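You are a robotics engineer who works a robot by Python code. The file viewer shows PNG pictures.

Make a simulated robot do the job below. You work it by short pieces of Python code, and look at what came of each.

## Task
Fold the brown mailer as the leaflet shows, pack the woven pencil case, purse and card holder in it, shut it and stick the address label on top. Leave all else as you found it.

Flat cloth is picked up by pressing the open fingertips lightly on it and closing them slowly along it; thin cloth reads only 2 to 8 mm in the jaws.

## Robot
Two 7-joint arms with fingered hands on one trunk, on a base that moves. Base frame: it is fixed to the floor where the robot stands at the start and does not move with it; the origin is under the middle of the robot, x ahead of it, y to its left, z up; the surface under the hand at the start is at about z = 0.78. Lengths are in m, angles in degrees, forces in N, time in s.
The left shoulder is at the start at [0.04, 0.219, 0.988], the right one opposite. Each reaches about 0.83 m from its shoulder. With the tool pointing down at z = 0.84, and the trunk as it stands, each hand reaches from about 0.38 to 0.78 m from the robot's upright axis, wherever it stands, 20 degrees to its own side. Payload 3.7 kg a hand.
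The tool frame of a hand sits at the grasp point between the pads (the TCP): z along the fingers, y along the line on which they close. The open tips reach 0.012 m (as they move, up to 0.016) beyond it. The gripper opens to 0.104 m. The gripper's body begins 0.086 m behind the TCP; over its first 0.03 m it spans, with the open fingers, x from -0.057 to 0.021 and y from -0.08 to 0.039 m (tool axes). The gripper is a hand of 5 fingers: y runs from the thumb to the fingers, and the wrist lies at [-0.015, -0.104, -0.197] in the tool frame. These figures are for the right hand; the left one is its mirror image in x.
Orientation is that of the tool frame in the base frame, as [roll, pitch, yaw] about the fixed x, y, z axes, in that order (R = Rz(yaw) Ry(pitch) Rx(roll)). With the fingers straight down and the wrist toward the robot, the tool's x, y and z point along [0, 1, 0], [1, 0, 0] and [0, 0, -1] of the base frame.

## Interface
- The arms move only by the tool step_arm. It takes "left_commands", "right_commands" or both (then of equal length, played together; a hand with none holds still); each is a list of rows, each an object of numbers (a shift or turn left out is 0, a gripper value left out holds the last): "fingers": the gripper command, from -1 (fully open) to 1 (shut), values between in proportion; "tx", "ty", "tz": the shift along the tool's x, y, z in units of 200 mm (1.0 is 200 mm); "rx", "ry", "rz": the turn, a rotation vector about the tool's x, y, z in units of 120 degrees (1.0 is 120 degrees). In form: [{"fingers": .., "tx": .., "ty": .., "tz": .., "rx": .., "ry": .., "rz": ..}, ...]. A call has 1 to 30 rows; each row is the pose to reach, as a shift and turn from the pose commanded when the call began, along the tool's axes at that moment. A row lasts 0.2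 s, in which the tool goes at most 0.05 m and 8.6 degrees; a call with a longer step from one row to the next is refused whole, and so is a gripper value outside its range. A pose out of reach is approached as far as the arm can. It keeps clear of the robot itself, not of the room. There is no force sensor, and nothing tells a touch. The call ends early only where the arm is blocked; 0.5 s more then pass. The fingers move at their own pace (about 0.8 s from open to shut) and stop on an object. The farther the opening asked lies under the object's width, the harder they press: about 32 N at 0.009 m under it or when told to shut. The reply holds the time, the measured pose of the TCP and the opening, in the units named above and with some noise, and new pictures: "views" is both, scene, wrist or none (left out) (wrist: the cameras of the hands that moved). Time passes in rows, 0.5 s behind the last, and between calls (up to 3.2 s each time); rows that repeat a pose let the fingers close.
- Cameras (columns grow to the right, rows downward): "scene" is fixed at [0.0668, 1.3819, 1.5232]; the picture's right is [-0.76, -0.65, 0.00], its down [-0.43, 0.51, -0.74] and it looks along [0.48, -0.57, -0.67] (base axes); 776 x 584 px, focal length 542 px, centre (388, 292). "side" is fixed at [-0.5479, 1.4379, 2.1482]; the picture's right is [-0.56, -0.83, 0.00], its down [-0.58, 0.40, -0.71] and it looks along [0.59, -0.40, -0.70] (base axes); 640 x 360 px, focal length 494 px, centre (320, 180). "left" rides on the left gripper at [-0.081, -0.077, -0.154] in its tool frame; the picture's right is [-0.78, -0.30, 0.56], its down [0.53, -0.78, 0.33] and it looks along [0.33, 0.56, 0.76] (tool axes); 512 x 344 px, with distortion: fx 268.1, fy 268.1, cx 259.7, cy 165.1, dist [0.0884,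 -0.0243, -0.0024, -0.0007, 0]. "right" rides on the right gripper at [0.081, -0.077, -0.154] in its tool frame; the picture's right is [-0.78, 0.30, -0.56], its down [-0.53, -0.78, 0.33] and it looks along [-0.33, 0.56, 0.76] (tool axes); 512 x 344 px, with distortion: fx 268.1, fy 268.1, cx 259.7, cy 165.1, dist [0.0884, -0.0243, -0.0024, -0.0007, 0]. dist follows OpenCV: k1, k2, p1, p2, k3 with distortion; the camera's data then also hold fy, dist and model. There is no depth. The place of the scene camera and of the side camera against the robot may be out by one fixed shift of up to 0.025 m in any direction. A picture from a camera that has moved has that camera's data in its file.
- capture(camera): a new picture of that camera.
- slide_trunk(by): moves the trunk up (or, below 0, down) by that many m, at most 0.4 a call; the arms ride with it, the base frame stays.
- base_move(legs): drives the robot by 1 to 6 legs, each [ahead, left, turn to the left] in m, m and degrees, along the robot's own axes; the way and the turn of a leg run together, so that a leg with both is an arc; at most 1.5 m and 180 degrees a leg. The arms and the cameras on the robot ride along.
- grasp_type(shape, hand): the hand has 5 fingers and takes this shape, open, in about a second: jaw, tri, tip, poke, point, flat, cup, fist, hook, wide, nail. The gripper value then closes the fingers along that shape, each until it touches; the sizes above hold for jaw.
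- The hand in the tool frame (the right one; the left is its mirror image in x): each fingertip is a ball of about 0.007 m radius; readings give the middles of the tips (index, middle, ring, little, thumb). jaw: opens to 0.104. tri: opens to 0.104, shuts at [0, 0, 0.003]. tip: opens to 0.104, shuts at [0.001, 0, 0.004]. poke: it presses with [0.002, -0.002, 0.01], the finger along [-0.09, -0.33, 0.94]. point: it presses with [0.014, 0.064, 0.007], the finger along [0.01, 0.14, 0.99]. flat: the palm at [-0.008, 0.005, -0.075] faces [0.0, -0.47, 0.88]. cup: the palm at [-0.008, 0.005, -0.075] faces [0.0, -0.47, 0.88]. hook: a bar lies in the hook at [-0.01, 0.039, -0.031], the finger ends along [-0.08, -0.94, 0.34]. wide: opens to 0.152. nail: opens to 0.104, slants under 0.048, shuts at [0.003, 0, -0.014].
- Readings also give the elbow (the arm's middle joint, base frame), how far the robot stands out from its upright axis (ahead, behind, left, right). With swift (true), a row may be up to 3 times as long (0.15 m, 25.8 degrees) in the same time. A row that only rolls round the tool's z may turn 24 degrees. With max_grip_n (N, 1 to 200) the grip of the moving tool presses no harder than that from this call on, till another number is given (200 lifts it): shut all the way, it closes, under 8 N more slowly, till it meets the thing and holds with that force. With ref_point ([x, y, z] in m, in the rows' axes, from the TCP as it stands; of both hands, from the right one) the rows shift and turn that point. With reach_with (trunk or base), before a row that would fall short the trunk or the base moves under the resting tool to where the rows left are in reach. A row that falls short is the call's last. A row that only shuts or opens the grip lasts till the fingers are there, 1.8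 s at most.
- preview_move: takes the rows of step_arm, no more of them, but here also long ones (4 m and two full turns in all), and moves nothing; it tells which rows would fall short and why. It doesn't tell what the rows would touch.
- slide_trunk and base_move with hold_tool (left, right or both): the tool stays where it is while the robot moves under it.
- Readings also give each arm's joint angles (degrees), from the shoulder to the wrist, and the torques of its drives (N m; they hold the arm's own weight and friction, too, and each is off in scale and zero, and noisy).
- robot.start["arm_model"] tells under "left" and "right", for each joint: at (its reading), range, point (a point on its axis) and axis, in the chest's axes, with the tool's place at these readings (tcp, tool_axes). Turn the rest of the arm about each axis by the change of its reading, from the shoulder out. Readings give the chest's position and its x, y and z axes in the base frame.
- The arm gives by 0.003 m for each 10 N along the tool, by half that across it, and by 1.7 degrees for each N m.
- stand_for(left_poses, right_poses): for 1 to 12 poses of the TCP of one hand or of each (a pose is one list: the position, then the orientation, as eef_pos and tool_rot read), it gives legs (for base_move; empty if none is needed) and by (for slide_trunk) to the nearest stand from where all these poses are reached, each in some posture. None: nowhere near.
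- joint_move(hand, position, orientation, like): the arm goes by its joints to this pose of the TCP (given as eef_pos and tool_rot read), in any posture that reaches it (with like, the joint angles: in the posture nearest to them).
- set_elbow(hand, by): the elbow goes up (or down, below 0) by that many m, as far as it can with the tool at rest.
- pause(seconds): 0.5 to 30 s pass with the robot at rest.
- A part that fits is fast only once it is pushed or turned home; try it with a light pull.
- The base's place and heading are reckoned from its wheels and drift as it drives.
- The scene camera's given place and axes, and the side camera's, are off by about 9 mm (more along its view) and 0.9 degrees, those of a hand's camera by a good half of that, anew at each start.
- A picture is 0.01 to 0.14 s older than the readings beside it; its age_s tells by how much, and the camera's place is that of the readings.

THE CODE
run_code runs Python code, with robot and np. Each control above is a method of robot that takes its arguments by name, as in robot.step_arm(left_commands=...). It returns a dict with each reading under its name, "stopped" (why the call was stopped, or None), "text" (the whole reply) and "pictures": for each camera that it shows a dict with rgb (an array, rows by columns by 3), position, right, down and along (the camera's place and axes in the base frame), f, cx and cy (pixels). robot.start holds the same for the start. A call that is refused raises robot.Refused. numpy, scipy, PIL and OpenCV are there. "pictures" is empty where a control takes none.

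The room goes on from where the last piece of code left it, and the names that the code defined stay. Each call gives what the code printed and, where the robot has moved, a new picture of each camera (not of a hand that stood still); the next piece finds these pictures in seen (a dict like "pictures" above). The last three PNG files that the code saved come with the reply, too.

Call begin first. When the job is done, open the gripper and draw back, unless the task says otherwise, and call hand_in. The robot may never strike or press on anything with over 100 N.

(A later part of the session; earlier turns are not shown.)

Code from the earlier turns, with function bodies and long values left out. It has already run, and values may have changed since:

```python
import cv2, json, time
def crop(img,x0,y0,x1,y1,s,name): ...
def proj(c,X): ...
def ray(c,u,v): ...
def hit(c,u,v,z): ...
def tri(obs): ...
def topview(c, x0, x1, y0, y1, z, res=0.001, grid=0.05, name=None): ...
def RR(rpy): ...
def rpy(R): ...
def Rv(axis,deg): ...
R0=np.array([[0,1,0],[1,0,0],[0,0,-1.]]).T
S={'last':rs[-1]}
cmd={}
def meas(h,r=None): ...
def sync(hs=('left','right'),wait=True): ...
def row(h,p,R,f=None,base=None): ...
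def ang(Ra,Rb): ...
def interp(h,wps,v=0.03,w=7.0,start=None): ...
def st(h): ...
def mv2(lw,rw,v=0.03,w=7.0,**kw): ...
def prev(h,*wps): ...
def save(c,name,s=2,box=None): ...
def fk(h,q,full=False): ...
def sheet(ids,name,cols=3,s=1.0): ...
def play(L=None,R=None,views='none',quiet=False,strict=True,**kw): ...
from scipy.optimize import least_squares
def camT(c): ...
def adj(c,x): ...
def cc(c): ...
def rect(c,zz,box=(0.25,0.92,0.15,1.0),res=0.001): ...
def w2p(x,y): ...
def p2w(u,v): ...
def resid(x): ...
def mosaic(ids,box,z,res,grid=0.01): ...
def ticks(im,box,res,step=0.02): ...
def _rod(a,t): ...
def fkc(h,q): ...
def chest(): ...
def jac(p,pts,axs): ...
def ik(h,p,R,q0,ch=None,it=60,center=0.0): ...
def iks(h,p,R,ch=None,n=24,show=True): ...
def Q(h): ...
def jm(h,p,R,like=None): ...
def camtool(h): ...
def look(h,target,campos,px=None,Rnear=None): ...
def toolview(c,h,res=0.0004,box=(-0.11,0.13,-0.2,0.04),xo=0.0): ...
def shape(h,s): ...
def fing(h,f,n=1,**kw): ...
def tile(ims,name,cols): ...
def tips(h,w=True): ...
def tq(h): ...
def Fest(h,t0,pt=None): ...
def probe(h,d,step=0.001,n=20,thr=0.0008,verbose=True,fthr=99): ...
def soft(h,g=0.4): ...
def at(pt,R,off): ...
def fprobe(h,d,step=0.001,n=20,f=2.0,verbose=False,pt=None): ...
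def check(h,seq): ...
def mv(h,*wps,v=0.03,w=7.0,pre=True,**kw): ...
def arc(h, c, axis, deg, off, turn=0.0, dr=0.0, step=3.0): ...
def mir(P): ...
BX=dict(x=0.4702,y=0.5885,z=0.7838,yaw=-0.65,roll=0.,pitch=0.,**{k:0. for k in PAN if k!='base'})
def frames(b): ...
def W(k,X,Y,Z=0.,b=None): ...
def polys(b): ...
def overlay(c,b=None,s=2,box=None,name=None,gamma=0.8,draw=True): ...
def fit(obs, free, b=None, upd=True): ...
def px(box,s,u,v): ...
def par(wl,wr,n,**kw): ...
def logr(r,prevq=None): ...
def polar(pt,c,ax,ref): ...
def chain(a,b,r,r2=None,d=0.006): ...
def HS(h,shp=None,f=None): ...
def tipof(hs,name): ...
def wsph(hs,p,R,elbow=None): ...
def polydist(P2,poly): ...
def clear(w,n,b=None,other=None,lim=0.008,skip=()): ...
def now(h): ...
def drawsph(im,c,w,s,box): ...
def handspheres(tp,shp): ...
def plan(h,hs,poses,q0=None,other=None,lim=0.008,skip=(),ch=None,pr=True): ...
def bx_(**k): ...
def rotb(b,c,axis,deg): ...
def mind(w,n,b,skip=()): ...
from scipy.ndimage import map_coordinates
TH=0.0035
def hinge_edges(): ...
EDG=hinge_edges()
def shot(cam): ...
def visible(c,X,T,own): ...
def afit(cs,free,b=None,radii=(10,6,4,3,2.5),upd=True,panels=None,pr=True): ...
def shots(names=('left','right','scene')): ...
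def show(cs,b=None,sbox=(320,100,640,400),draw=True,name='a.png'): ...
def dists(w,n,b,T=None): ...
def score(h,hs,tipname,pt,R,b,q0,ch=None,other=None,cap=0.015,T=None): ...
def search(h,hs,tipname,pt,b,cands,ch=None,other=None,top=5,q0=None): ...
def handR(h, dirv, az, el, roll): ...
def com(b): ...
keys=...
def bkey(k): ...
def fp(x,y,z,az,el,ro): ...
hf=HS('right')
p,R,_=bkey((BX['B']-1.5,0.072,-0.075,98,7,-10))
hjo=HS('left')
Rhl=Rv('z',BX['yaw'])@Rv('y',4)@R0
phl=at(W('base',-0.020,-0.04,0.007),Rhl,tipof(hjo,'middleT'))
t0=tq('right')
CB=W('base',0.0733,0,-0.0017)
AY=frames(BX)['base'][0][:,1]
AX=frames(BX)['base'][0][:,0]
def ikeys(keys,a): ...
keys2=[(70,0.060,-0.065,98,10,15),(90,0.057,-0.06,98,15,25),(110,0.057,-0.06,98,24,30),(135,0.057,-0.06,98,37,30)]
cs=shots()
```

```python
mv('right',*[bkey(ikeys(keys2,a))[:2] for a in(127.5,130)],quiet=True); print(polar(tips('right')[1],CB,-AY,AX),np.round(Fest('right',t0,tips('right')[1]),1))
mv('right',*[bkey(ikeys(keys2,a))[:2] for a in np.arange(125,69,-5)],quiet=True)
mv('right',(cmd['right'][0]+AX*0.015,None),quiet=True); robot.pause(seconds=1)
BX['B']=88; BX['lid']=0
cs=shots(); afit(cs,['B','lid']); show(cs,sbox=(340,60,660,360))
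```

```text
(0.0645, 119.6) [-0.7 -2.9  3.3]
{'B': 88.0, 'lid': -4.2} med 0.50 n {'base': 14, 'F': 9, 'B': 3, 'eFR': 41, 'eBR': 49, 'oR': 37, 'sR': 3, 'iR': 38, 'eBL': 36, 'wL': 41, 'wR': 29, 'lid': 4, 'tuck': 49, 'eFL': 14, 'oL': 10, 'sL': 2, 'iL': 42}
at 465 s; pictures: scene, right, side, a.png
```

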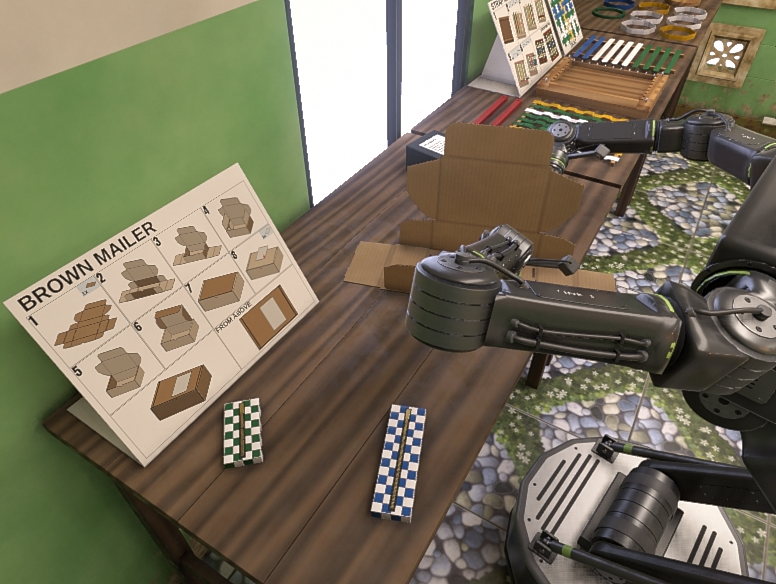

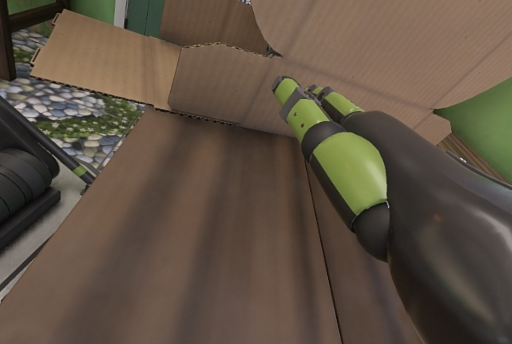

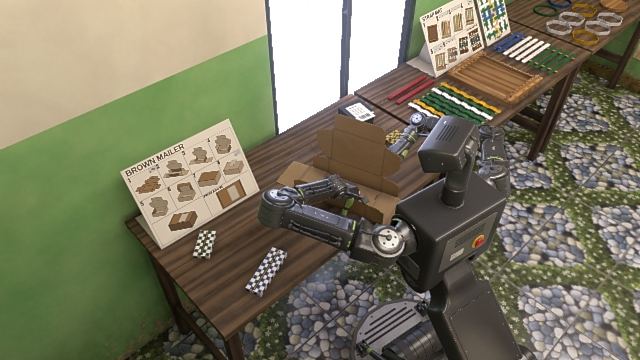

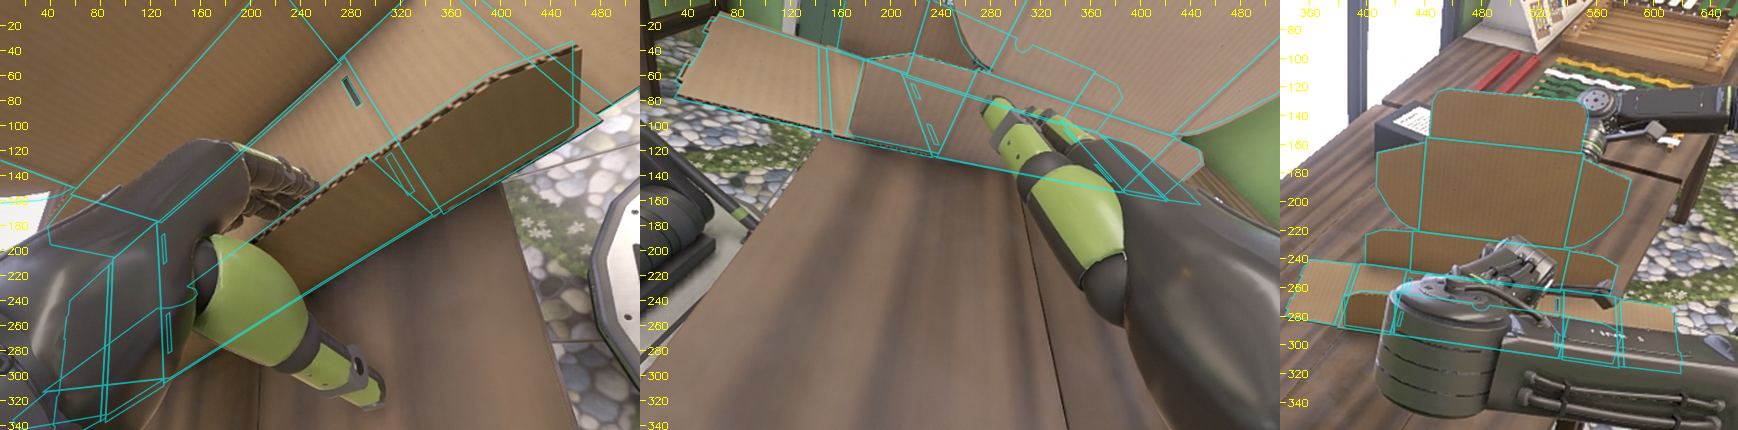

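```python
BX['B']=86.5; BX['lid']=-2.5
p,R=cmd['right']
mv('right',(p+AX*0.04+[0,0,0.04],None),([0.42,0.27,0.95],Rv('z',40)@Rv('y',-10)@R0),v=0.03,quiet=True)
mv('left',(cmd['left'][0]+[0,0,0.115],None),([0.42,0.78,0.97],Rv('z',-45)@R0),v=0.03,quiet=True)
shape('right','point')
r=robot.base_move(legs=[[-0.13,0,0]]); S['last']=r; robot.pause(seconds=1); sync(); print(S['last']['robot x, y, heading'],S['last']['chest position'])
mv2([([0.40,0.76,0.95],Rv('z',-50)@R0)],[([0.33,0.38,0.95],Rv('z',30)@R0)]); sync()
cs=shots(); afit(cs,['x','y','yaw','B','lid','F']); show(cs,sbox=(340,90,660,390))
```

```text
[-0.1261, 0.6013, -0.6] [-0.1263, 0.5962, 1.0569]
left pos [0.3975 0.7599 0.9474] rot [-179.9    0.1   39.8] err mm [-2.5 -0.1 -2.6] deg 0.2 w 0.1014 q [117, 49, -112, 96, 112, -51, -8]
right pos [0.3321 0.3776 0.9506] rot [-179.8   -0.1  120. ] err mm [ 2.1 -2.4  0.6] deg 0.2 w 0.0961 q [94, 64, -76, 117, 85, -70, 24]
{'x': 0.4685, 'y': 0.6139, 'yaw': -62.4, 'B': 84.9, 'lid': -0.2, 'F': 90.7} med 0.33 n {'base': 75, 'F': 57, 'B': 1, 'lid': 8, 'tuck': 53, 'eFL': 44, 'eBL': 37, 'wL': 48, 'oL': 31, 'eFR': 42, 'eBR': 13, 'oR': 26, 'sR': 2, 'iR': 24, 'sL': 3, 'iL': 54, 'wR': 39}
at 478 s; pictures: scene, right, left, side, a.png
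```

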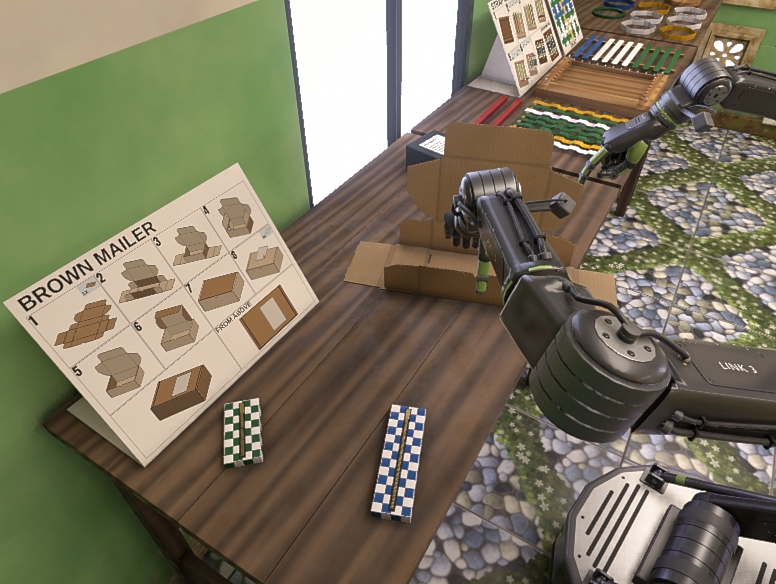

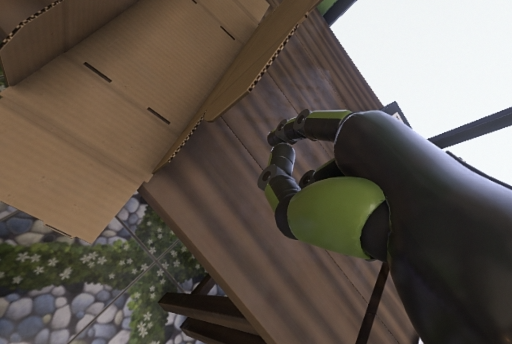

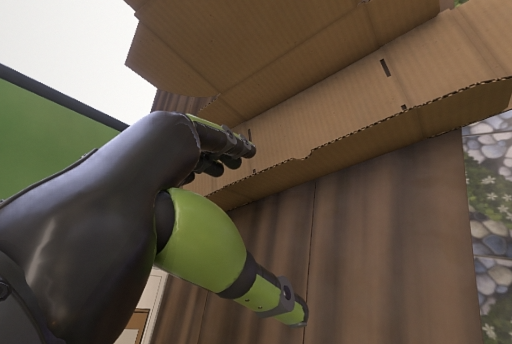

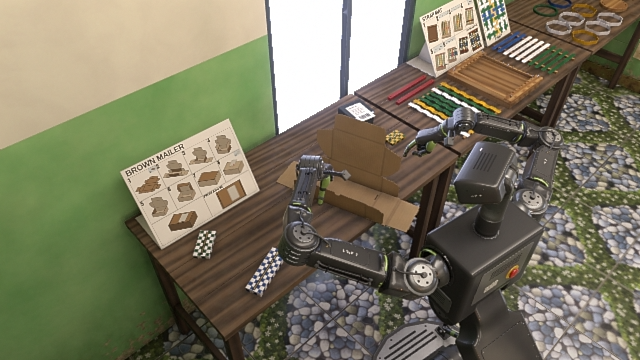

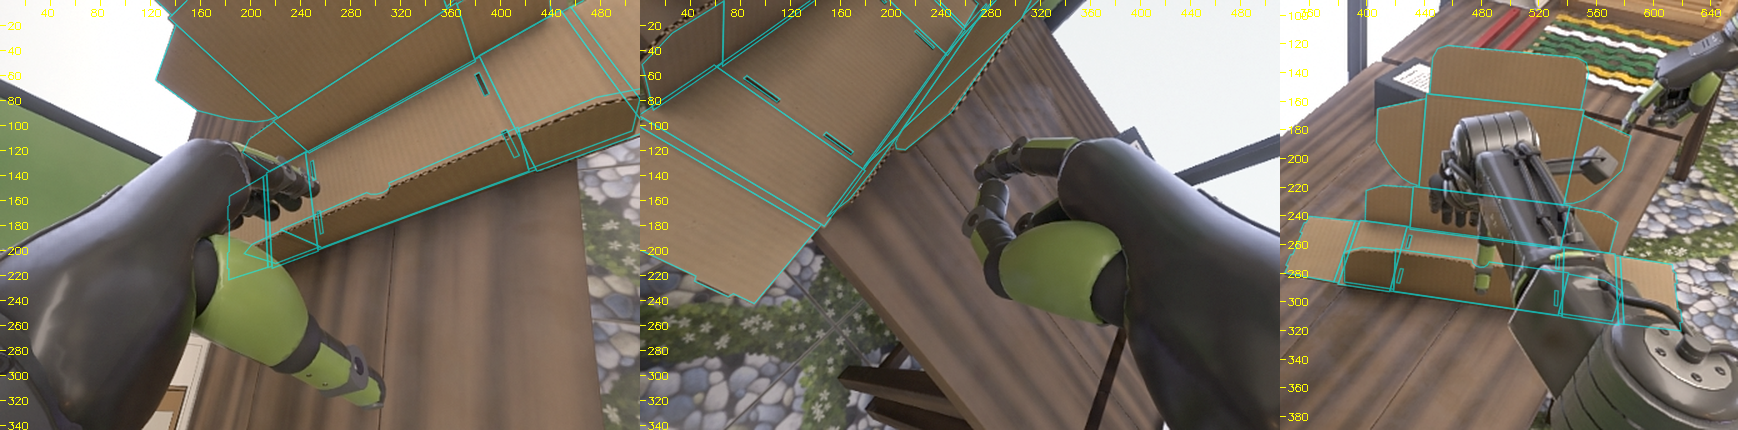

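```python
BX['F']=90; BX['lid']=0
def boxR(b=None): return Rv('z',(b or BX)['yaw'])
hpt=HS('right'); pt_=tipof(hpt,'indexT')
Rhl=boxR()@Rv('y',4)@R0; phl=at(W('base',-0.022,0.012,0.007),Rhl,tipof(hjo,'middleT')); wl=plan('left',hjo,[(phl,Rhl)],lim=-1)[0]
def earpose(k,a,r,hgt,yaw,pit,roll,tip,b=None):
    b=dict(b or BX); b[k]=a; sx=1 if k[1]=='B' else -1; sy=1 if k[2]=='L' else -1
    R=boxR(b)@Rv('z',yaw)@Rv('y',pit)@Rv('x',roll)@R0
    return at(W(k,sx*(0.0733+hgt),sy*(0.1125+r),-0.0105,b),R,tip),R,b
kB=[(-15,0.056,0.036,95,-5,0),(0,0.056,0.036,95,-5,0),(45,0.054,0.04,100,-8,0),(90,0.054,0.045,100,-8,0),(130,0.054,0.048,95,-8,0)]
kF=[(-15,0.056,0.04,70,-5,0),(0,0.056,0.04,70,-5,0),(45,0.054,0.04,70,-8,0),(90,0.054,0.045,75,-8,0),(130,0.054,0.048,85,-8,0)]
for k,kk in(('eBR',kB),('eFR',kF)):
    print(k); plan('right',hpt,[earpose(k,*ikeys(kk,a),pt_,bx_(eBR=90)) for a in(-15,0,25,50,75,100,130)],other=wl,lim=0.006)
```

```text
0 [0.432 0.685 0.798] ik ok m57 [80, 34, -84, 80, 92, -57, -19] {}
eBR
0 [0.324 0.403 0.811] ik ok m21 [69, 65, -78, 123, 59, -51, 31] {'eBR:indexT': 0, 'eBR:index2': -3, 'eBR:index3': -1}
1 [0.313 0.414 0.812] ik ok m18 [66, 65, -74, 126, 56, -54, 33] {'eBR:indexT': 0, 'eBR:index2': -1, 'eBR:index3': -1}
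2 [0.307 0.434 0.814] ik ok m17 [63, 63, -72, 127, 55, -54, 33] {'eBR:indexT': 0, 'eBR:index2': 1, 'eBR:index3': 0}
3 [0.31  0.456 0.817] ik ok m17 [62, 59, -70, 127, 53, -55, 33] {'eBR:indexT': 0, 'eBR:index2': 2, 'eBR:index3': 1}
4 [0.321 0.477 0.821] ik ok m19 [63, 54, -69, 125, 52, -58, 34] {'eBR:indexT': 0, 'eBR:index2': 2, 'eBR:index3': 1, 'wR:palm': 5}
5 [0.338 0.493 0.824] ik ok m23 [64, 50, -70, 121, 51, -60, 35] {'eBR:indexT': 0, 'eBR:index2': 2, 'eBR:index3': 1, 'wR:little1': -6, 'wR:ring1': 0, 'wR:palm': -9}
6 [0.363 0.501 0.826] ik ok m27 [65, 45, -70, 117, 49, -62, 38] {'eBR:indexT': 0, 'eBR:index2': 2, 'eBR:index3': 1, 'wR:little2': 0, 'wR:ring2': 4, 'wR:little3': 5, 'wR:ring1': -6, 'wR:littleT': 3, 'wR:little1': -1, 'wR:palm': -12}
eFR
0 [0.218 0.6   0.817] ik ok m10 [98, 13, -109, 134, 45, -92, 118] {'eFR:indexT': 0, 'eFR:index2': -1, 'eFR:index3': -1}
1 [0.22  0.586 0.817] ik ok m8 [97, 17, -109, 136, 44, -91, 116] {'eFR:indexT': 0, 'eFR:index2': -1, 'eFR:index3': -1}
2 [0.234 0.566 0.815] ik ok m7 [93, 23, -107, 137, 39, -92, 111] {'eFR:indexT': 0, 'eFR:index2': 1, 'eFR:index3': 0}
3 [0.255 0.553 0.814] ik ok m8 [88, 28, -104, 136, 34, -91, 103] {'eFR:indexT': 0, 'eFR:index2': 2, 'eFR:index3': 1}
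4 [0.279 0.546 0.817] ik ok m11 [84, 33, -98, 133, 33, -86, 93] {'eFR:indexT': 0, 'eFR:index2': 3, 'eFR:index3': 1}
5 [0.304 0.548 0.819] ik ok m16 [81, 35, -93, 128, 34, -80, 83] {'eFR:indexT': 0, 'eFR:index2': 3, 'eFR:index3': 1}
6 [0.329 0.56  0.822] ik ok m22 [77, 35, -87, 122, 37, -73, 69] {'eFR:indexT': 0, 'eFR:index2': 2, 'eFR:index3': 1}
at 478 s; pictures: none, as the robot has not moved
```

```python
kB=[(-20,0.056,0.036,105,-5,0),(0,0.056,0.036,105,-5,0),(45,0.054,0.04,95,-5,0),(75,0.054,0.043,80,-5,0),(100,0.054,0.045,68,-5,0),(135,0.054,0.048,62,-5,0)]
plan('right',hpt,[earpose('eBR',*ikeys(kB,a),pt_) for a in(-20,0,25,50,75,100,130)],other=wl,lim=0.008,skip=('eBR',))
mv('left',(phl+[0,0,0.11],Rhl),(phl+[0,0,0.01],Rhl),v=0.03,quiet=True); soft('left'); fprobe('left',[0,0,-1],step=0.0015,n=20,f=12,pt=1)
p,R,_=earpose('eBR',*ikeys(kB,-20),pt_)
mv('right',(p-AY*0.05+AX*0.02+[0,0,0.07],R),(p-AY*0.02+AX*0.005,R),(p,R),v=0.025,quiet=True); soft('right'); t0=tq('right')
mv('right',*[earpose('eBR',*ikeys(kB,a),pt_)[:2] for a in np.arange(-15,61,5)],quiet=True); print(np.round(Fest('right',t0,tips('right')[0]),1))
BX['eBR']=60; cs=shots(); afit(cs,['x','y','yaw','B','eBR']); show(cs,sbox=(340,90,660,390))
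```

```text
0 [0.336 0.393 0.81 ] ik ok m28 [69, 66, -77, 116, 74, -47, 9] {}
1 [0.322 0.407 0.812] ik ok m24 [66, 65, -73, 120, 70, -49, 13] {}
2 [0.308 0.433 0.816] ik ok m18 [64, 62, -71, 126, 59, -55, 29] {}
3 [0.304 0.462 0.82 ] ik ok m15 [65, 56, -72, 129, 49, -65, 45] {}
4 [0.306 0.494 0.824] ik ok m14 [72, 46, -80, 130, 40, -77, 66] {}
5 [0.319 0.521 0.827] ik ok m18 [84, 36, -93, 126, 40, -84, 87] {}
6 [0.345 0.533 0.828] ik ok m25 [88, 31, -96, 119, 43, -84, 92] {}
left touch [0.4, -0.0, 0.7, 0.4, 0.0, 1.7, 4.8, 7.1, 7.4, 9.7, 12.0, 12.8] F [-5.3  2.6 12.8]
[-3.1 -1.1  1.5]
{'x': 0.4692, 'y': 0.6141, 'yaw': -62.4, 'B': 88.4, 'eBR': 58.2} med 0.27 n {'base': 52, 'F': 24, 'eBL': 53, 'wL': 38, 'eFR': 28, 'oR': 13, 'B': 4, 'sL': 3, 'iL': 50, 'eBR': 29, 'wR': 36, 'sR': 2, 'iR': 54, 'lid': 3, 'tuck': 51, 'eFL': 31, 'oL': 20}
at 494 s; pictures: scene, right, left, side, a.png
```

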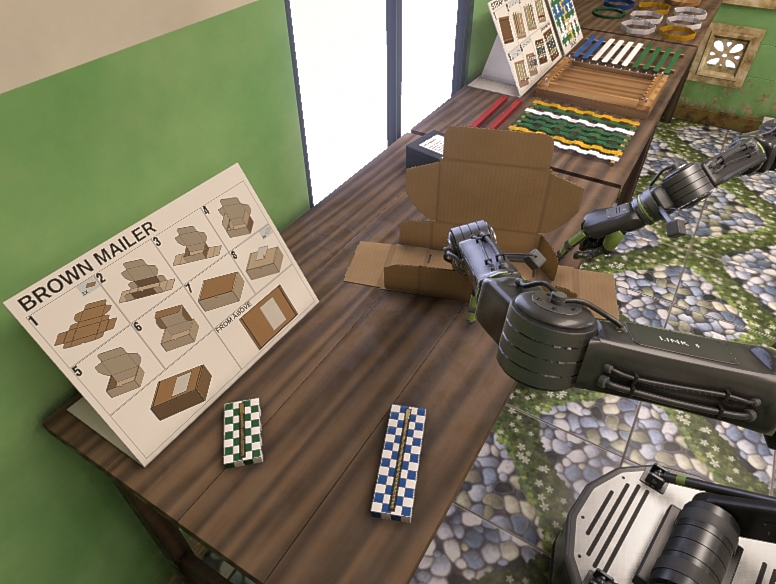

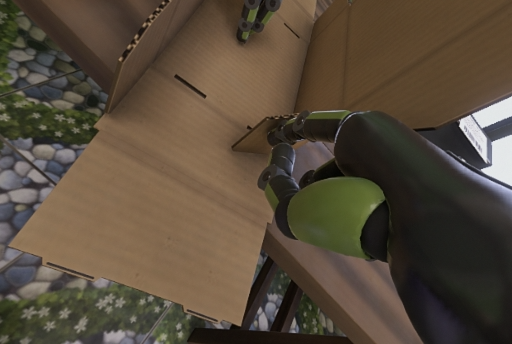

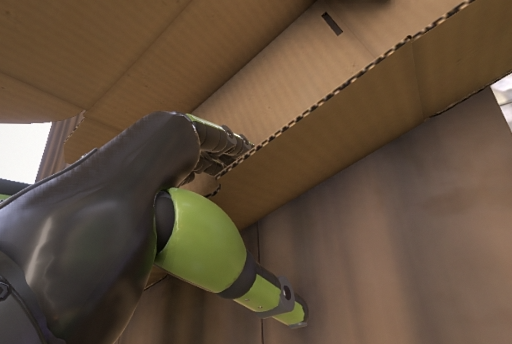

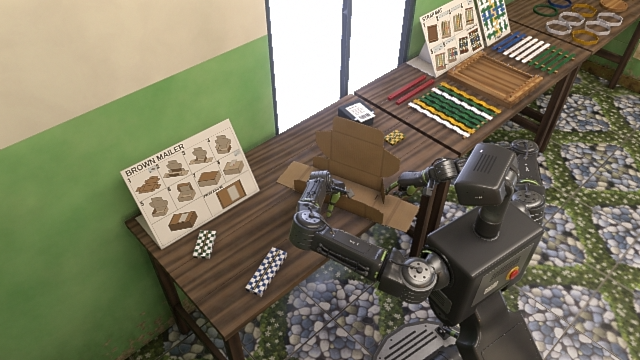

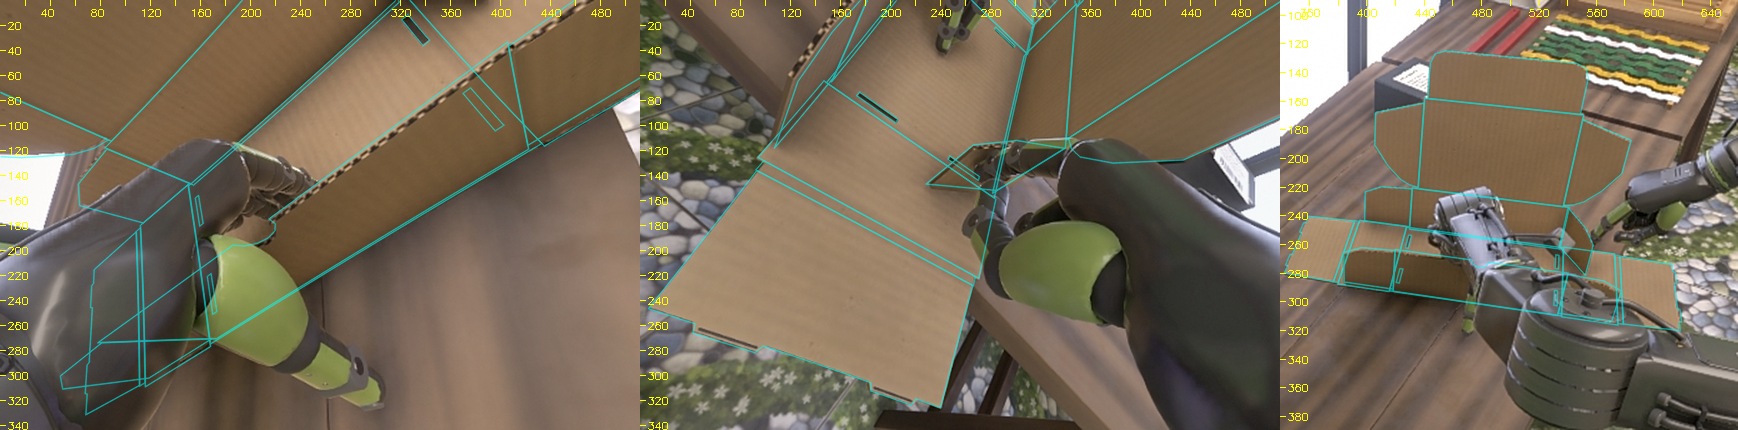

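```python
mv('right',*[earpose('eBR',*ikeys(kB,a),pt_,bx_(B=86))[:2] for a in np.arange(65,131,5)],quiet=True); print(np.round(Fest('right',t0,tips('right')[0]),1))
cs=shots(('right','left')); afit(cs,['B','eBR'],b=bx_(eBR=128,B=84),upd=False)
mv('right',*[earpose('eBR',*ikeys(kB,a),pt_,bx_(B=86))[:2] for a in np.arange(125,69,-5)],quiet=True)
mv('right',(cmd['right'][0]-AY*0.02+[0,0,0.02],None),quiet=True)
BX.update(eBR=90,B=85,F=88); cs=shots(); afit(cs,['B','eBR','F','eFR']); show(cs,sbox=(340,90,660,390))
```

```text
[ 0.2  2.4 -3.2]
{'B': 81.3, 'eBR': 125.4} med 0.52 n {'base': 37, 'F': 28, 'B': 2, 'eBL': 15, 'oL': 7, 'eFR': 35, 'eBR': 25, 'oR': 18, 'sR': 1, 'iR': 6, 'wL': 10}
{'B': 81.3, 'eBR': 83.2, 'F': 91.7, 'eFR': -2.0} med 0.27 n {'base': 53, 'F': 29, 'B': 4, 'eBL': 53, 'wL': 36, 'eFR': 9, 'eBR': 35, 'oR': 18, 'oL': 32, 'sL': 3, 'iL': 47, 'wR': 27, 'iR': 55, 'lid': 2, 'tuck': 49, 'eFL': 31, 'sR': 1}
at 500 s; pictures: scene, right, side, a.png
```

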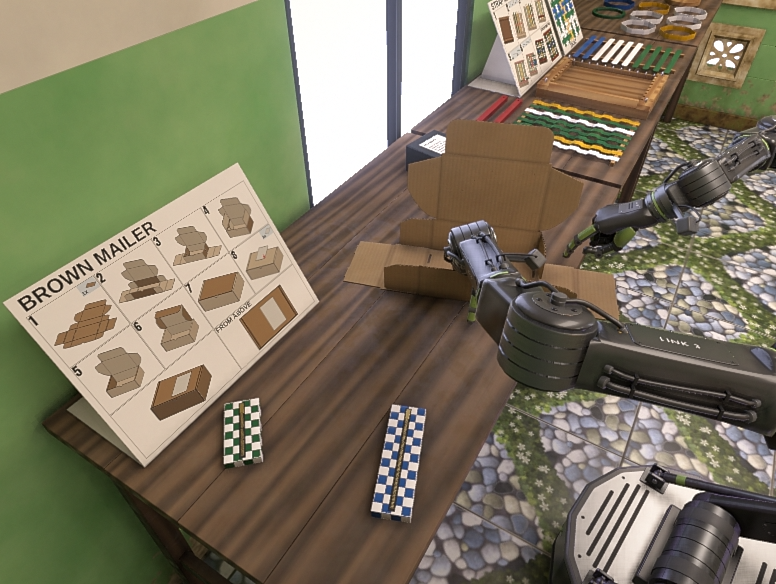

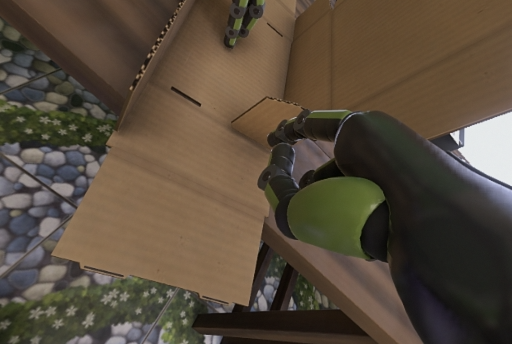

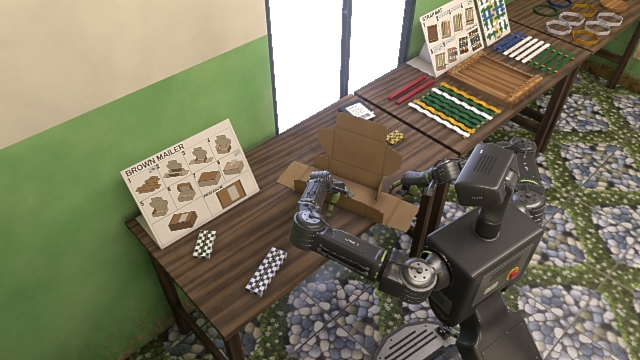

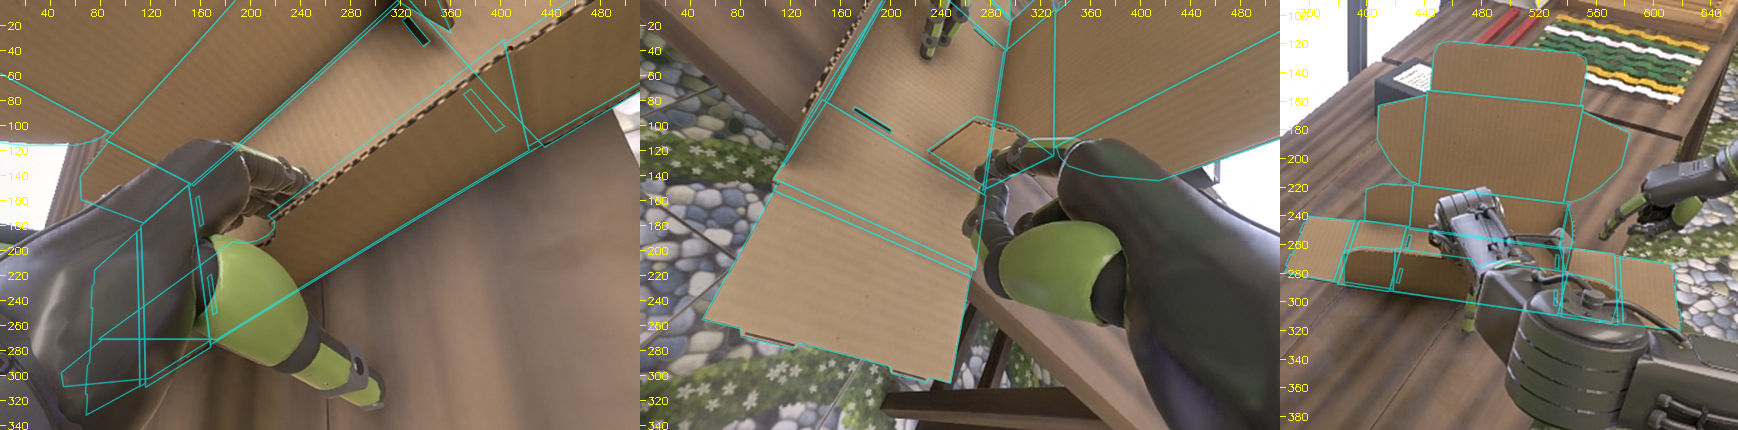

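```python
def afit(cs,free,b=None,radii=(10,6,4,3,2.5),upd=True,panels=None,pr=True):
    b=dict(b or BX); C=[cc(c) for c in cs]; G=[cv2.GaussianBlur(np.log(c['rgb'].astype(np.float32)+15),(0,0),0.5) for c in C]
    sc_=np.array([0.001 if k in('x','y','z') else 0.5 for k in free]); b0=dict(b)
    for rad in radii:
        T=frames(b); M=[]
        for c,g in zip(C,G):
            H,Wd=g.shape[:2]; rr_=max(2,rad*(0.6 if c['cam'] in('scene','side') else 1))
            for k,(pts,nr) in EDG.items():
                if panels and k not in panels: continue
                R,t=T[k]; ol=(np.array(c['position'])-t)@R; zf=0 if ol[2]>-TH/2 else -TH
                Pl=np.c_[pts,np.full(len(pts),zf)]; X=Pl@R.T+t
                ok=((X-c['position'])@c['along']>0.05)&visible(c,X,T,k)
                ev=((ol[:2]-pts)*nr).sum(1)>0
                ok&=ev|(abs(ol[2])/np.linalg.norm(X-c['position'],axis=1)>0.15)
                if not ok.any(): continue
                Pl=Pl[ok];X=X[ok];ev=ev[ok];n3=np.c_[nr[ok],np.zeros(ok.sum())]@R.T; t3=np.cross(R[:,2],n3)
                uv=proj(c,X); tg=proj(c,X+t3*0.001)-uv; tg/=np.linalg.norm(tg,axis=1)[:,None]+1e-9; nn=np.c_[tg[:,1],-tg[:,0]]
                wv=proj(c,X+R[:,2]*(-TH if zf==0 else TH))-uv
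                sg=np.where(ev,np.sign((wv*nn).sum(1)),np.sign(((proj(c,X+n3*0.001)-uv)*nn).sum(1))); nn*=sg[:,None]; wd=np.where(ev,np.abs((wv*nn).sum(1)),0)
                ok=(uv[:,0]>5)&(uv[:,0]<Wd-6)&(uv[:,1]>5)&(uv[:,1]<H-6)&(wd<14)
                if not ok.any(): continue
                Pl,uv,nn,tg,wd=Pl[ok],uv[ok],nn[ok],tg[ok],wd[ok]; ss=np.arange(-rr_-3,rr_+18,0.25); A=[]
                for tt in(-4,-2.6,-1.3,0,1.3,2.6,4):
                    q=uv[:,None]+nn[:,None]*ss[None,:,None]+tg[:,None]*tt; A.append(np.stack([map_coordinates(g[...,j],[q[...,1],q[...,0]],order=1,mode='nearest') for j in range(3)],-1))
                A=np.array(A); m=A.mean(0); sd=A.mean(-1).std(0); gr=np.zeros(sd.shape); gr[:,4:-4]=np.linalg.norm(m[:,8:]-m[:,:-8],axis=-1)
                idx=np.where(abs(ss)<=rr_)[0]; cs_=np.cumsum(sd,1); sco=np.zeros((len(uv),len(idx))); raw=sco.copy()
                for i in range(len(uv)):
                    wi=int(round(wd[i]*4)); tan=m[i,idx-5]; ist=np.exp(-((tan[:,0]-tan[:,2]-0.58)/0.35)**2)
                    s_=np.minimum(gr[i,idx],0.7)+0.15*gr[i,idx]
                    if wi>=8: s_=s_+np.minimum(gr[i,idx+wi],0.7)+0.15*gr[i,idx+wi]+4*((cs_[i,idx+wi]-cs_[i,idx])/wi-0.5*(sd[i,idx-6]+sd[i,idx+wi+6]))
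                    raw[i]=s_; sco[i]=s_*(0.4+ist)*np.exp(-(ss[idx]/(1.8*rr_))**2)
                j=sco.argmax(1); ok=(raw[np.arange(len(j)),j]>0.16)&(j>0)&(j<len(idx)-1)
                if ok.any(): M.append((c,k,Pl[ok],uv[ok]+nn[ok]*ss[idx][j[ok],None],nn[ok]))
        def f(x):
            bb=dict(b); bb.update({k:b[k]+v*s for k,v,s in zip(free,x,sc_)}); T=frames(bb)
            return np.concatenate([((proj(c,Pl@T[k][0].T+T[k][1])-uv)*nn).sum(1) for c,k,Pl,uv,nn in M]+[np.array([(bb[k]-b0[k])/s for k,s in zip(free,sc_)])*0.02])
        s=least_squares(f,np.zeros(len(free)),loss='cauchy',f_scale=max(0.8,rad/4),max_nfev=15)
        b.update({k:float(b[k]+v*q) for k,v,q in zip(free,s.x,sc_)})
    if pr: print({k:round(b[k],4 if k in('x','y','z') else 1) for k in free},'med %.2f'%np.median(abs(s.fun)),'n',len(s.fun))
    if upd: BX.update(b)
    return b
BX.update(F=88,eFR=0); afit(cs,['B','eBR','F','eFR'])
kF=[(-20,0.056,0.04,76,0,0),(0,0.056,0.04,76,0,0),(45,0.054,0.04,76,-2,0),(90,0.054,0.045,80,-5,0),(135,0.054,0.048,88,-5,0)]
p,R,_=earpose('eFR',*ikeys(kF,-20),pt_)
mv('right',(cmd['right'][0]+[0,0,0.06],None),(p+[0,0,0.07],R),(p,R),v=0.025,quiet=True); soft('right')
mv('right',*[earpose('eFR',*ikeys(kF,a),pt_,bx_(F=90))[:2] for a in np.arange(-15,134,5)],quiet=True)
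cs=shots(('right','left')); afit(cs,['F','eFR'],b=bx_(eFR=128),upd=False)
mv('right',*[earpose('eFR',*ikeys(kF,a),pt_,bx_(F=90))[:2] for a in np.arange(125,69,-5)],quiet=True)
mv('right',(cmd['right'][0]-AY*0.01+[0,0,0.04],None),quiet=True)
BX.update(eFR=86); cs=shots(); afit(cs,['B','eBR','F','eFR']); show(cs,sbox=(340,90,660,390))
```

```text
{'B': 81.3, 'eBR': 82.7, 'F': 89.3, 'eFR': -1.2} med 0.25 n 501
{'F': 87.7, 'eFR': 125.4} med 0.51 n 231
{'B': 80.7, 'eBR': 80.9, 'F': 87.2, 'eFR': 90.2} med 0.50 n 495
at 515 s; pictures: scene, right, side, a.png
```

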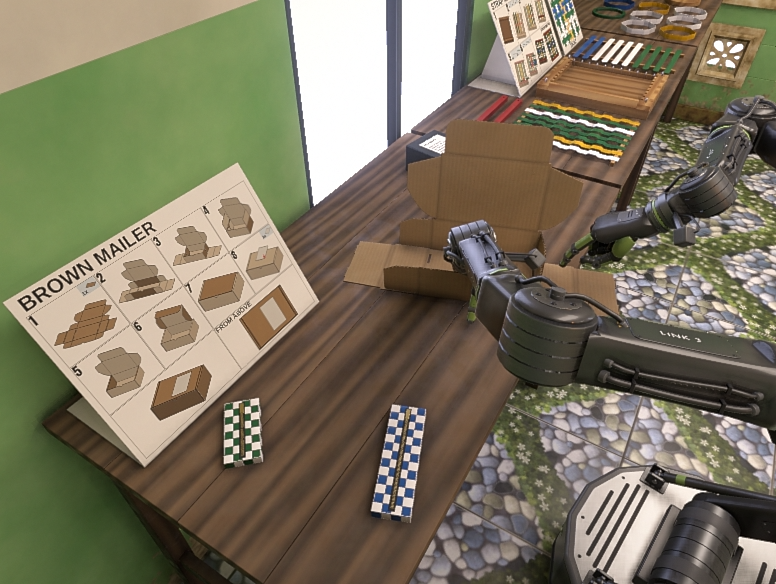

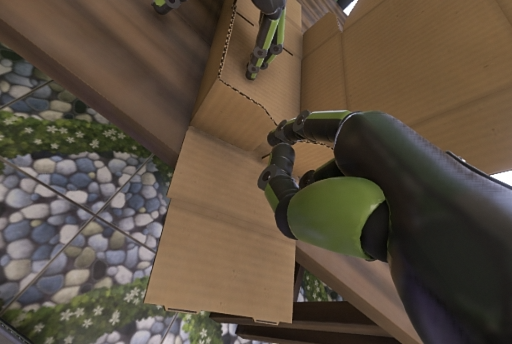

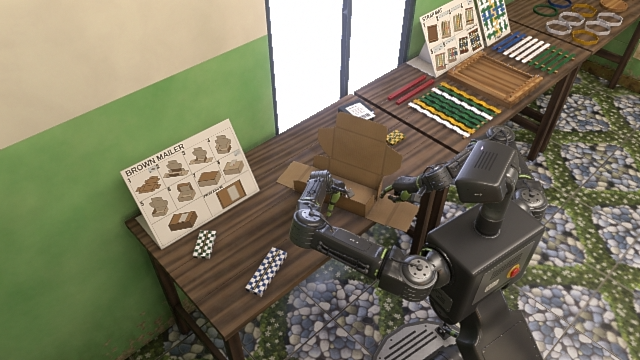

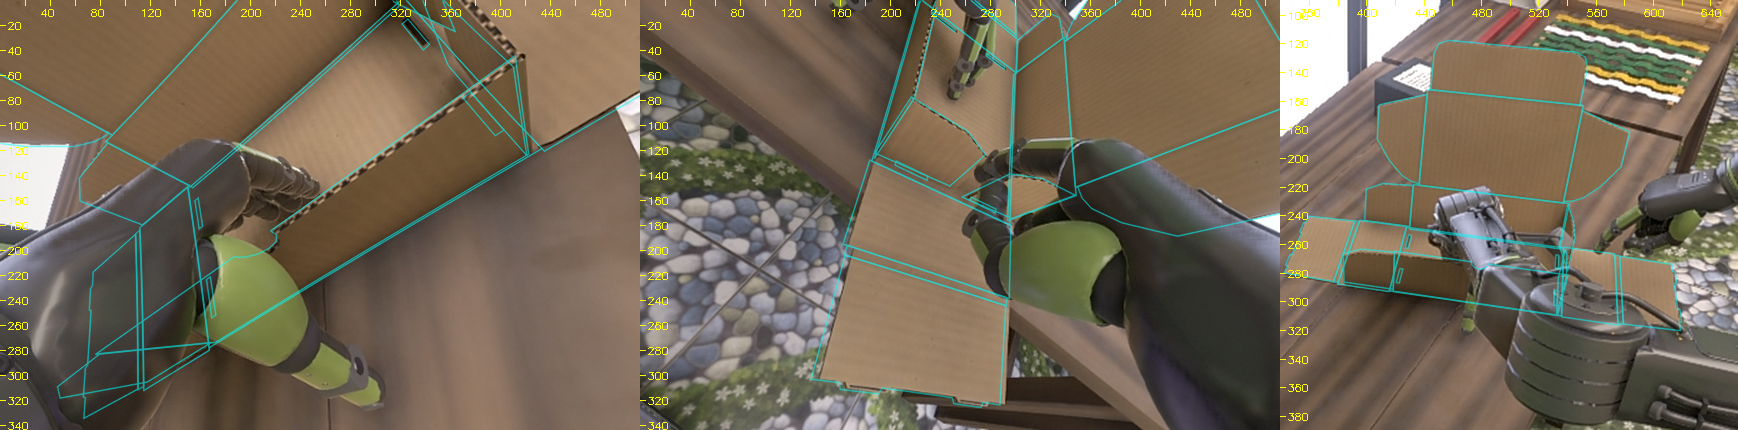

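```python
def pinch(h,Y,depth=0.025,N=14,yawoff=0):
    Rg=boxR()@Rv('z',yawoff)@Rv('y',BX['F']-90)@R0; pg=W('F',-0.1492+depth,Y,-0.00175)
    mv(h,(pg+[0,0,0.05],Rg,0.0),v=0.025,quiet=True); soft(h); mv(h,(pg,Rg),v=0.015,quiet=True)
    fing(h,0.7,2); fing(h,1,2,max_grip_n=N); print(h,'pinched',S['last'][h+'_grip_width'])
def carry(h,x,y,dyaw,lift=0.003,step=3.0):
    cB=np.array([BX['x'],BX['y'],0.78]); cT=np.array([x,y,0.78]); p,R=cmd[h]; n=int(max(abs(dyaw)/step,np.linalg.norm(cT-cB)/0.008,2))
    way=[(cB+(cT-cB)*s+Rv('z',dyaw*s)@(p-cB)+[0,0,lift],Rv('z',dyaw*s)@R) for s in np.linspace(0,1,n+1)]
    mv(h,*way,quiet=True); mv(h,(cmd[h][0]+[0,0,-lift],None)); BX.update(x=x,y=y,yaw=BX['yaw']+dyaw)
def release(h,up=0.06):
    fing(h,0.6,1,max_grip_n=200); fing(h,0,1); mv(h,(cmd[h][0]+[0,0,up],None),v=0.02,quiet=True)
mv('right',(cmd['right'][0]+[0,-0.02,0.05],None),([0.30,0.32,0.97],Rv('z',25)@R0),v=0.03,quiet=True)
mv('left',(cmd['left'][0]+[0,0,0.09],None),v=0.025,quiet=True)
pinch('left',0.025)
carry('left',0.47,0.605,35,lift=0.005)
cs=shots(); afit(cs,['x','y','yaw','B'],radii=(18,14,10,6,4,3,2.5)); show(cs,sbox=(340,90,660,390))
```

```text
left pinched 0.0002
left pos [0.4138 0.6607 0.8331] rot [177.6   0.   62.5] err mm [-0.4 -1.3  0.2] deg 0.4 w 0.0002 q [111, 30, -123, 102, 67, -38, 61]
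{'x': 0.4763, 'y': 0.6078, 'yaw': -21.8, 'B': 81.3} med 0.49 n 547
at 526 s; pictures: scene, right, left, side, a.png
```

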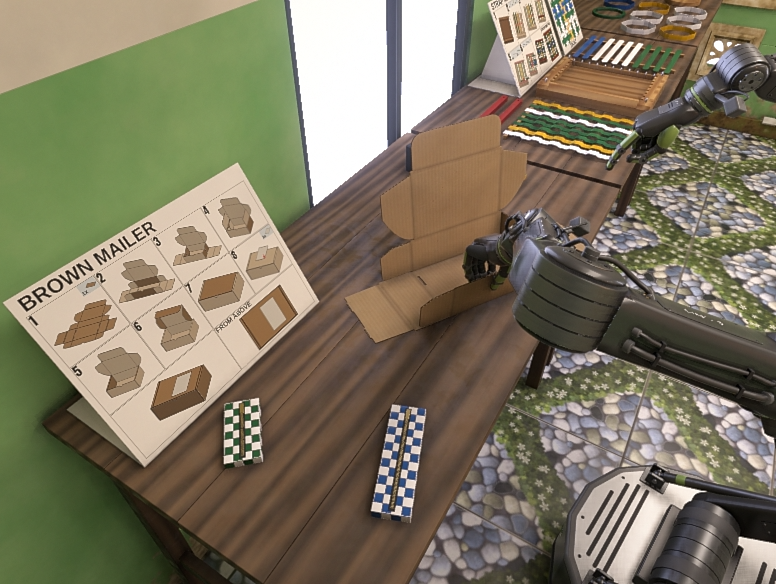

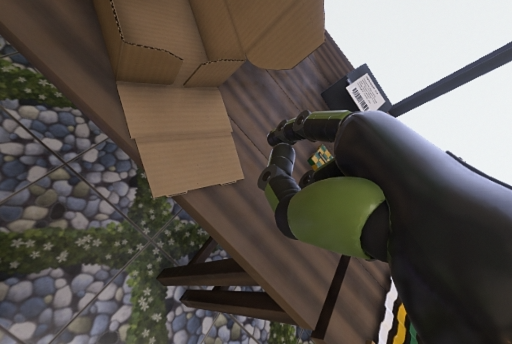

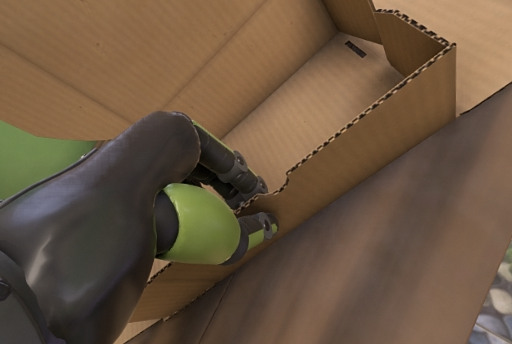

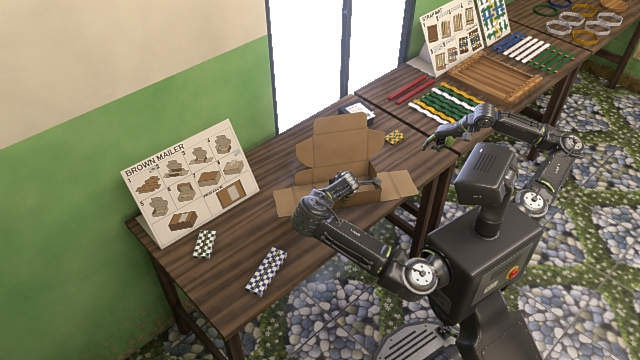

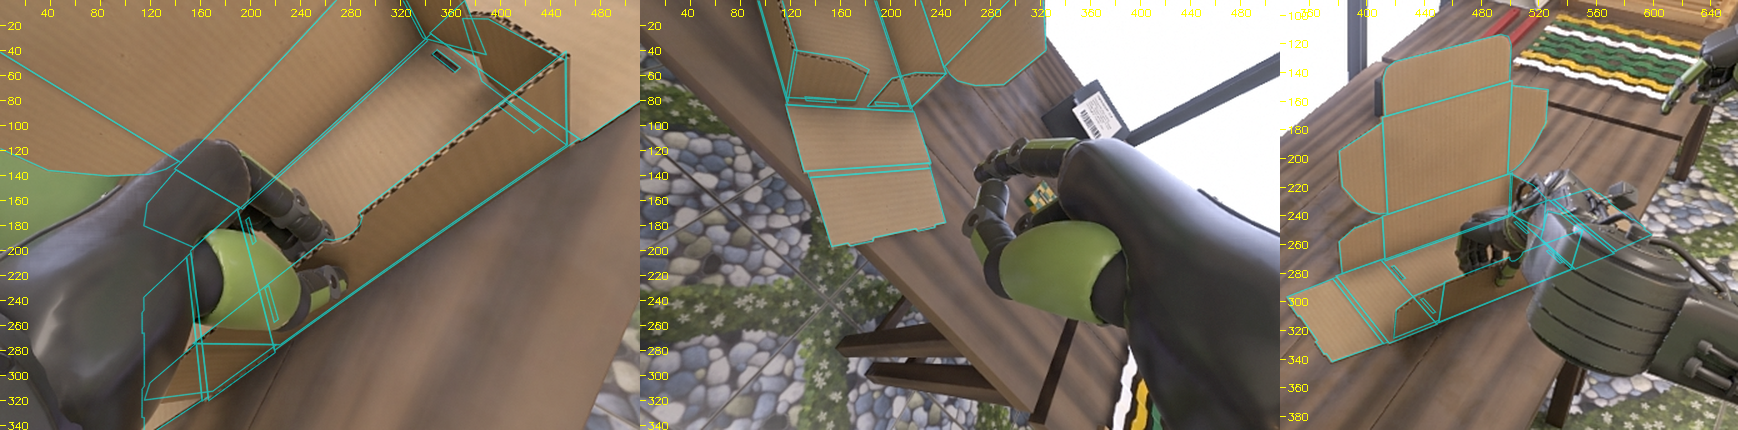

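```python
carry('left',0.47,0.60,30,lift=0.003); release('left')
mv('left',([0.36,0.85,0.97],Rv('z',-15)@R0),v=0.035,quiet=True)
shape('right','jaw')
mv('right',([0.37,0.45,0.95],Rv('z',10)@R0),v=0.035,quiet=True)
cs=shots(); afit(cs,['x','y','yaw','B','F'],radii=(18,14,10,6,4,3,2.5)); show(cs,sbox=(340,90,660,390))
```

```text
left pos [0.3892 0.6153 0.833 ] rot [177.3  -0.3  92.7] err mm [ 0.2 -0.6  0.1] deg 0.3 w 0.0002 q [110, 16, -118, 104, 61, -66, 102]
{'x': 0.4689, 'y': 0.6021, 'yaw': 7.9, 'B': 81.2, 'F': 85.7} med 0.25 n 631
at 537 s; pictures: scene, right, left, side, a.png
```

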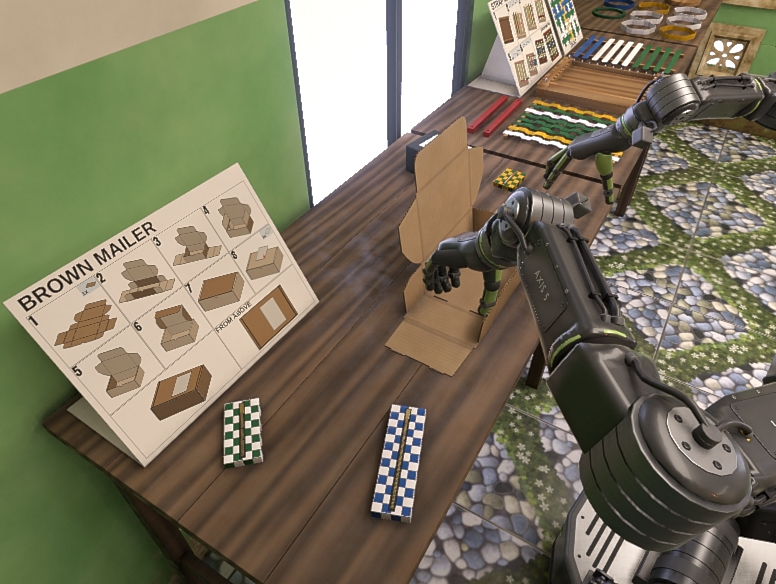

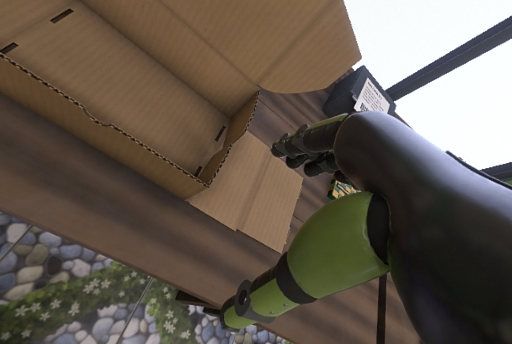

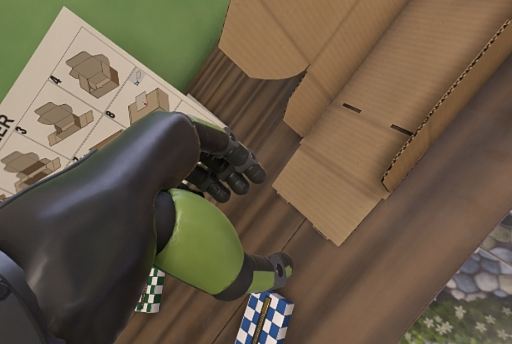

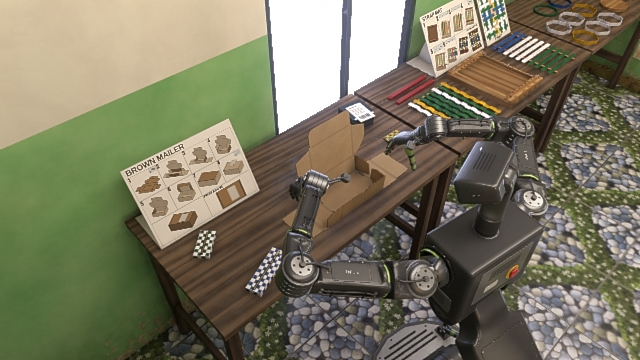

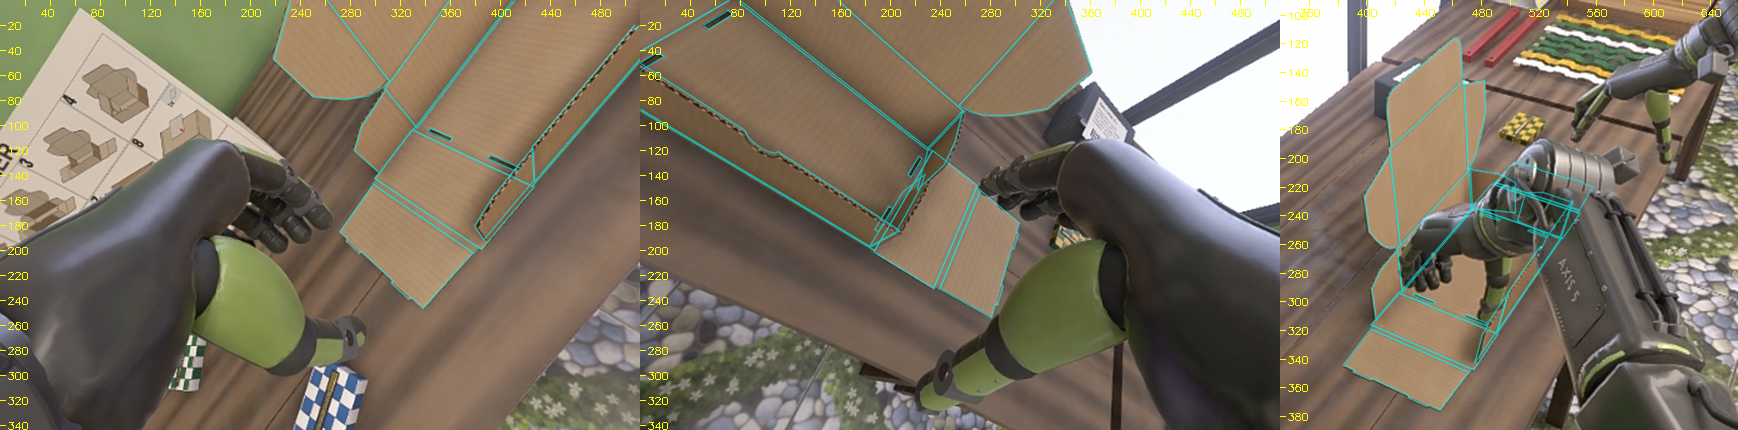

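```python
BX['eFR']=84; afit(cs,['eFR','eBR'])
mv('left',([0.27,0.92,0.99],Rv('z',-25)@R0),v=0.035,quiet=True); shape('left','point')
pinch('right',-0.025,yawoff=3)
carry('right',0.462,0.59,59,lift=0.003); release('right',0.07)
cs=shots(); afit(cs,['x','y','yaw','B','F'],radii=(18,14,10,6,4,3,2.5)); show(cs,sbox=(340,90,660,390))
```

```text
{'eFR': 86.3, 'eBR': 81.7} med 0.25 n 627
right pinched 0.0
right pos [0.4561 0.5088 0.8318] rot [175.9   0.  159.6] err mm [ 1.4 -0.4 -1. ] deg 0.4 w 0.0 q [80, 32, -81, 72, 105, -56, -38]
{'x': 0.4821, 'y': 0.5883, 'yaw': 63.9, 'B': 83.0, 'F': 77.1} med 0.70 n 150
at 556 s; pictures: scene, right, left, side, a.png
```

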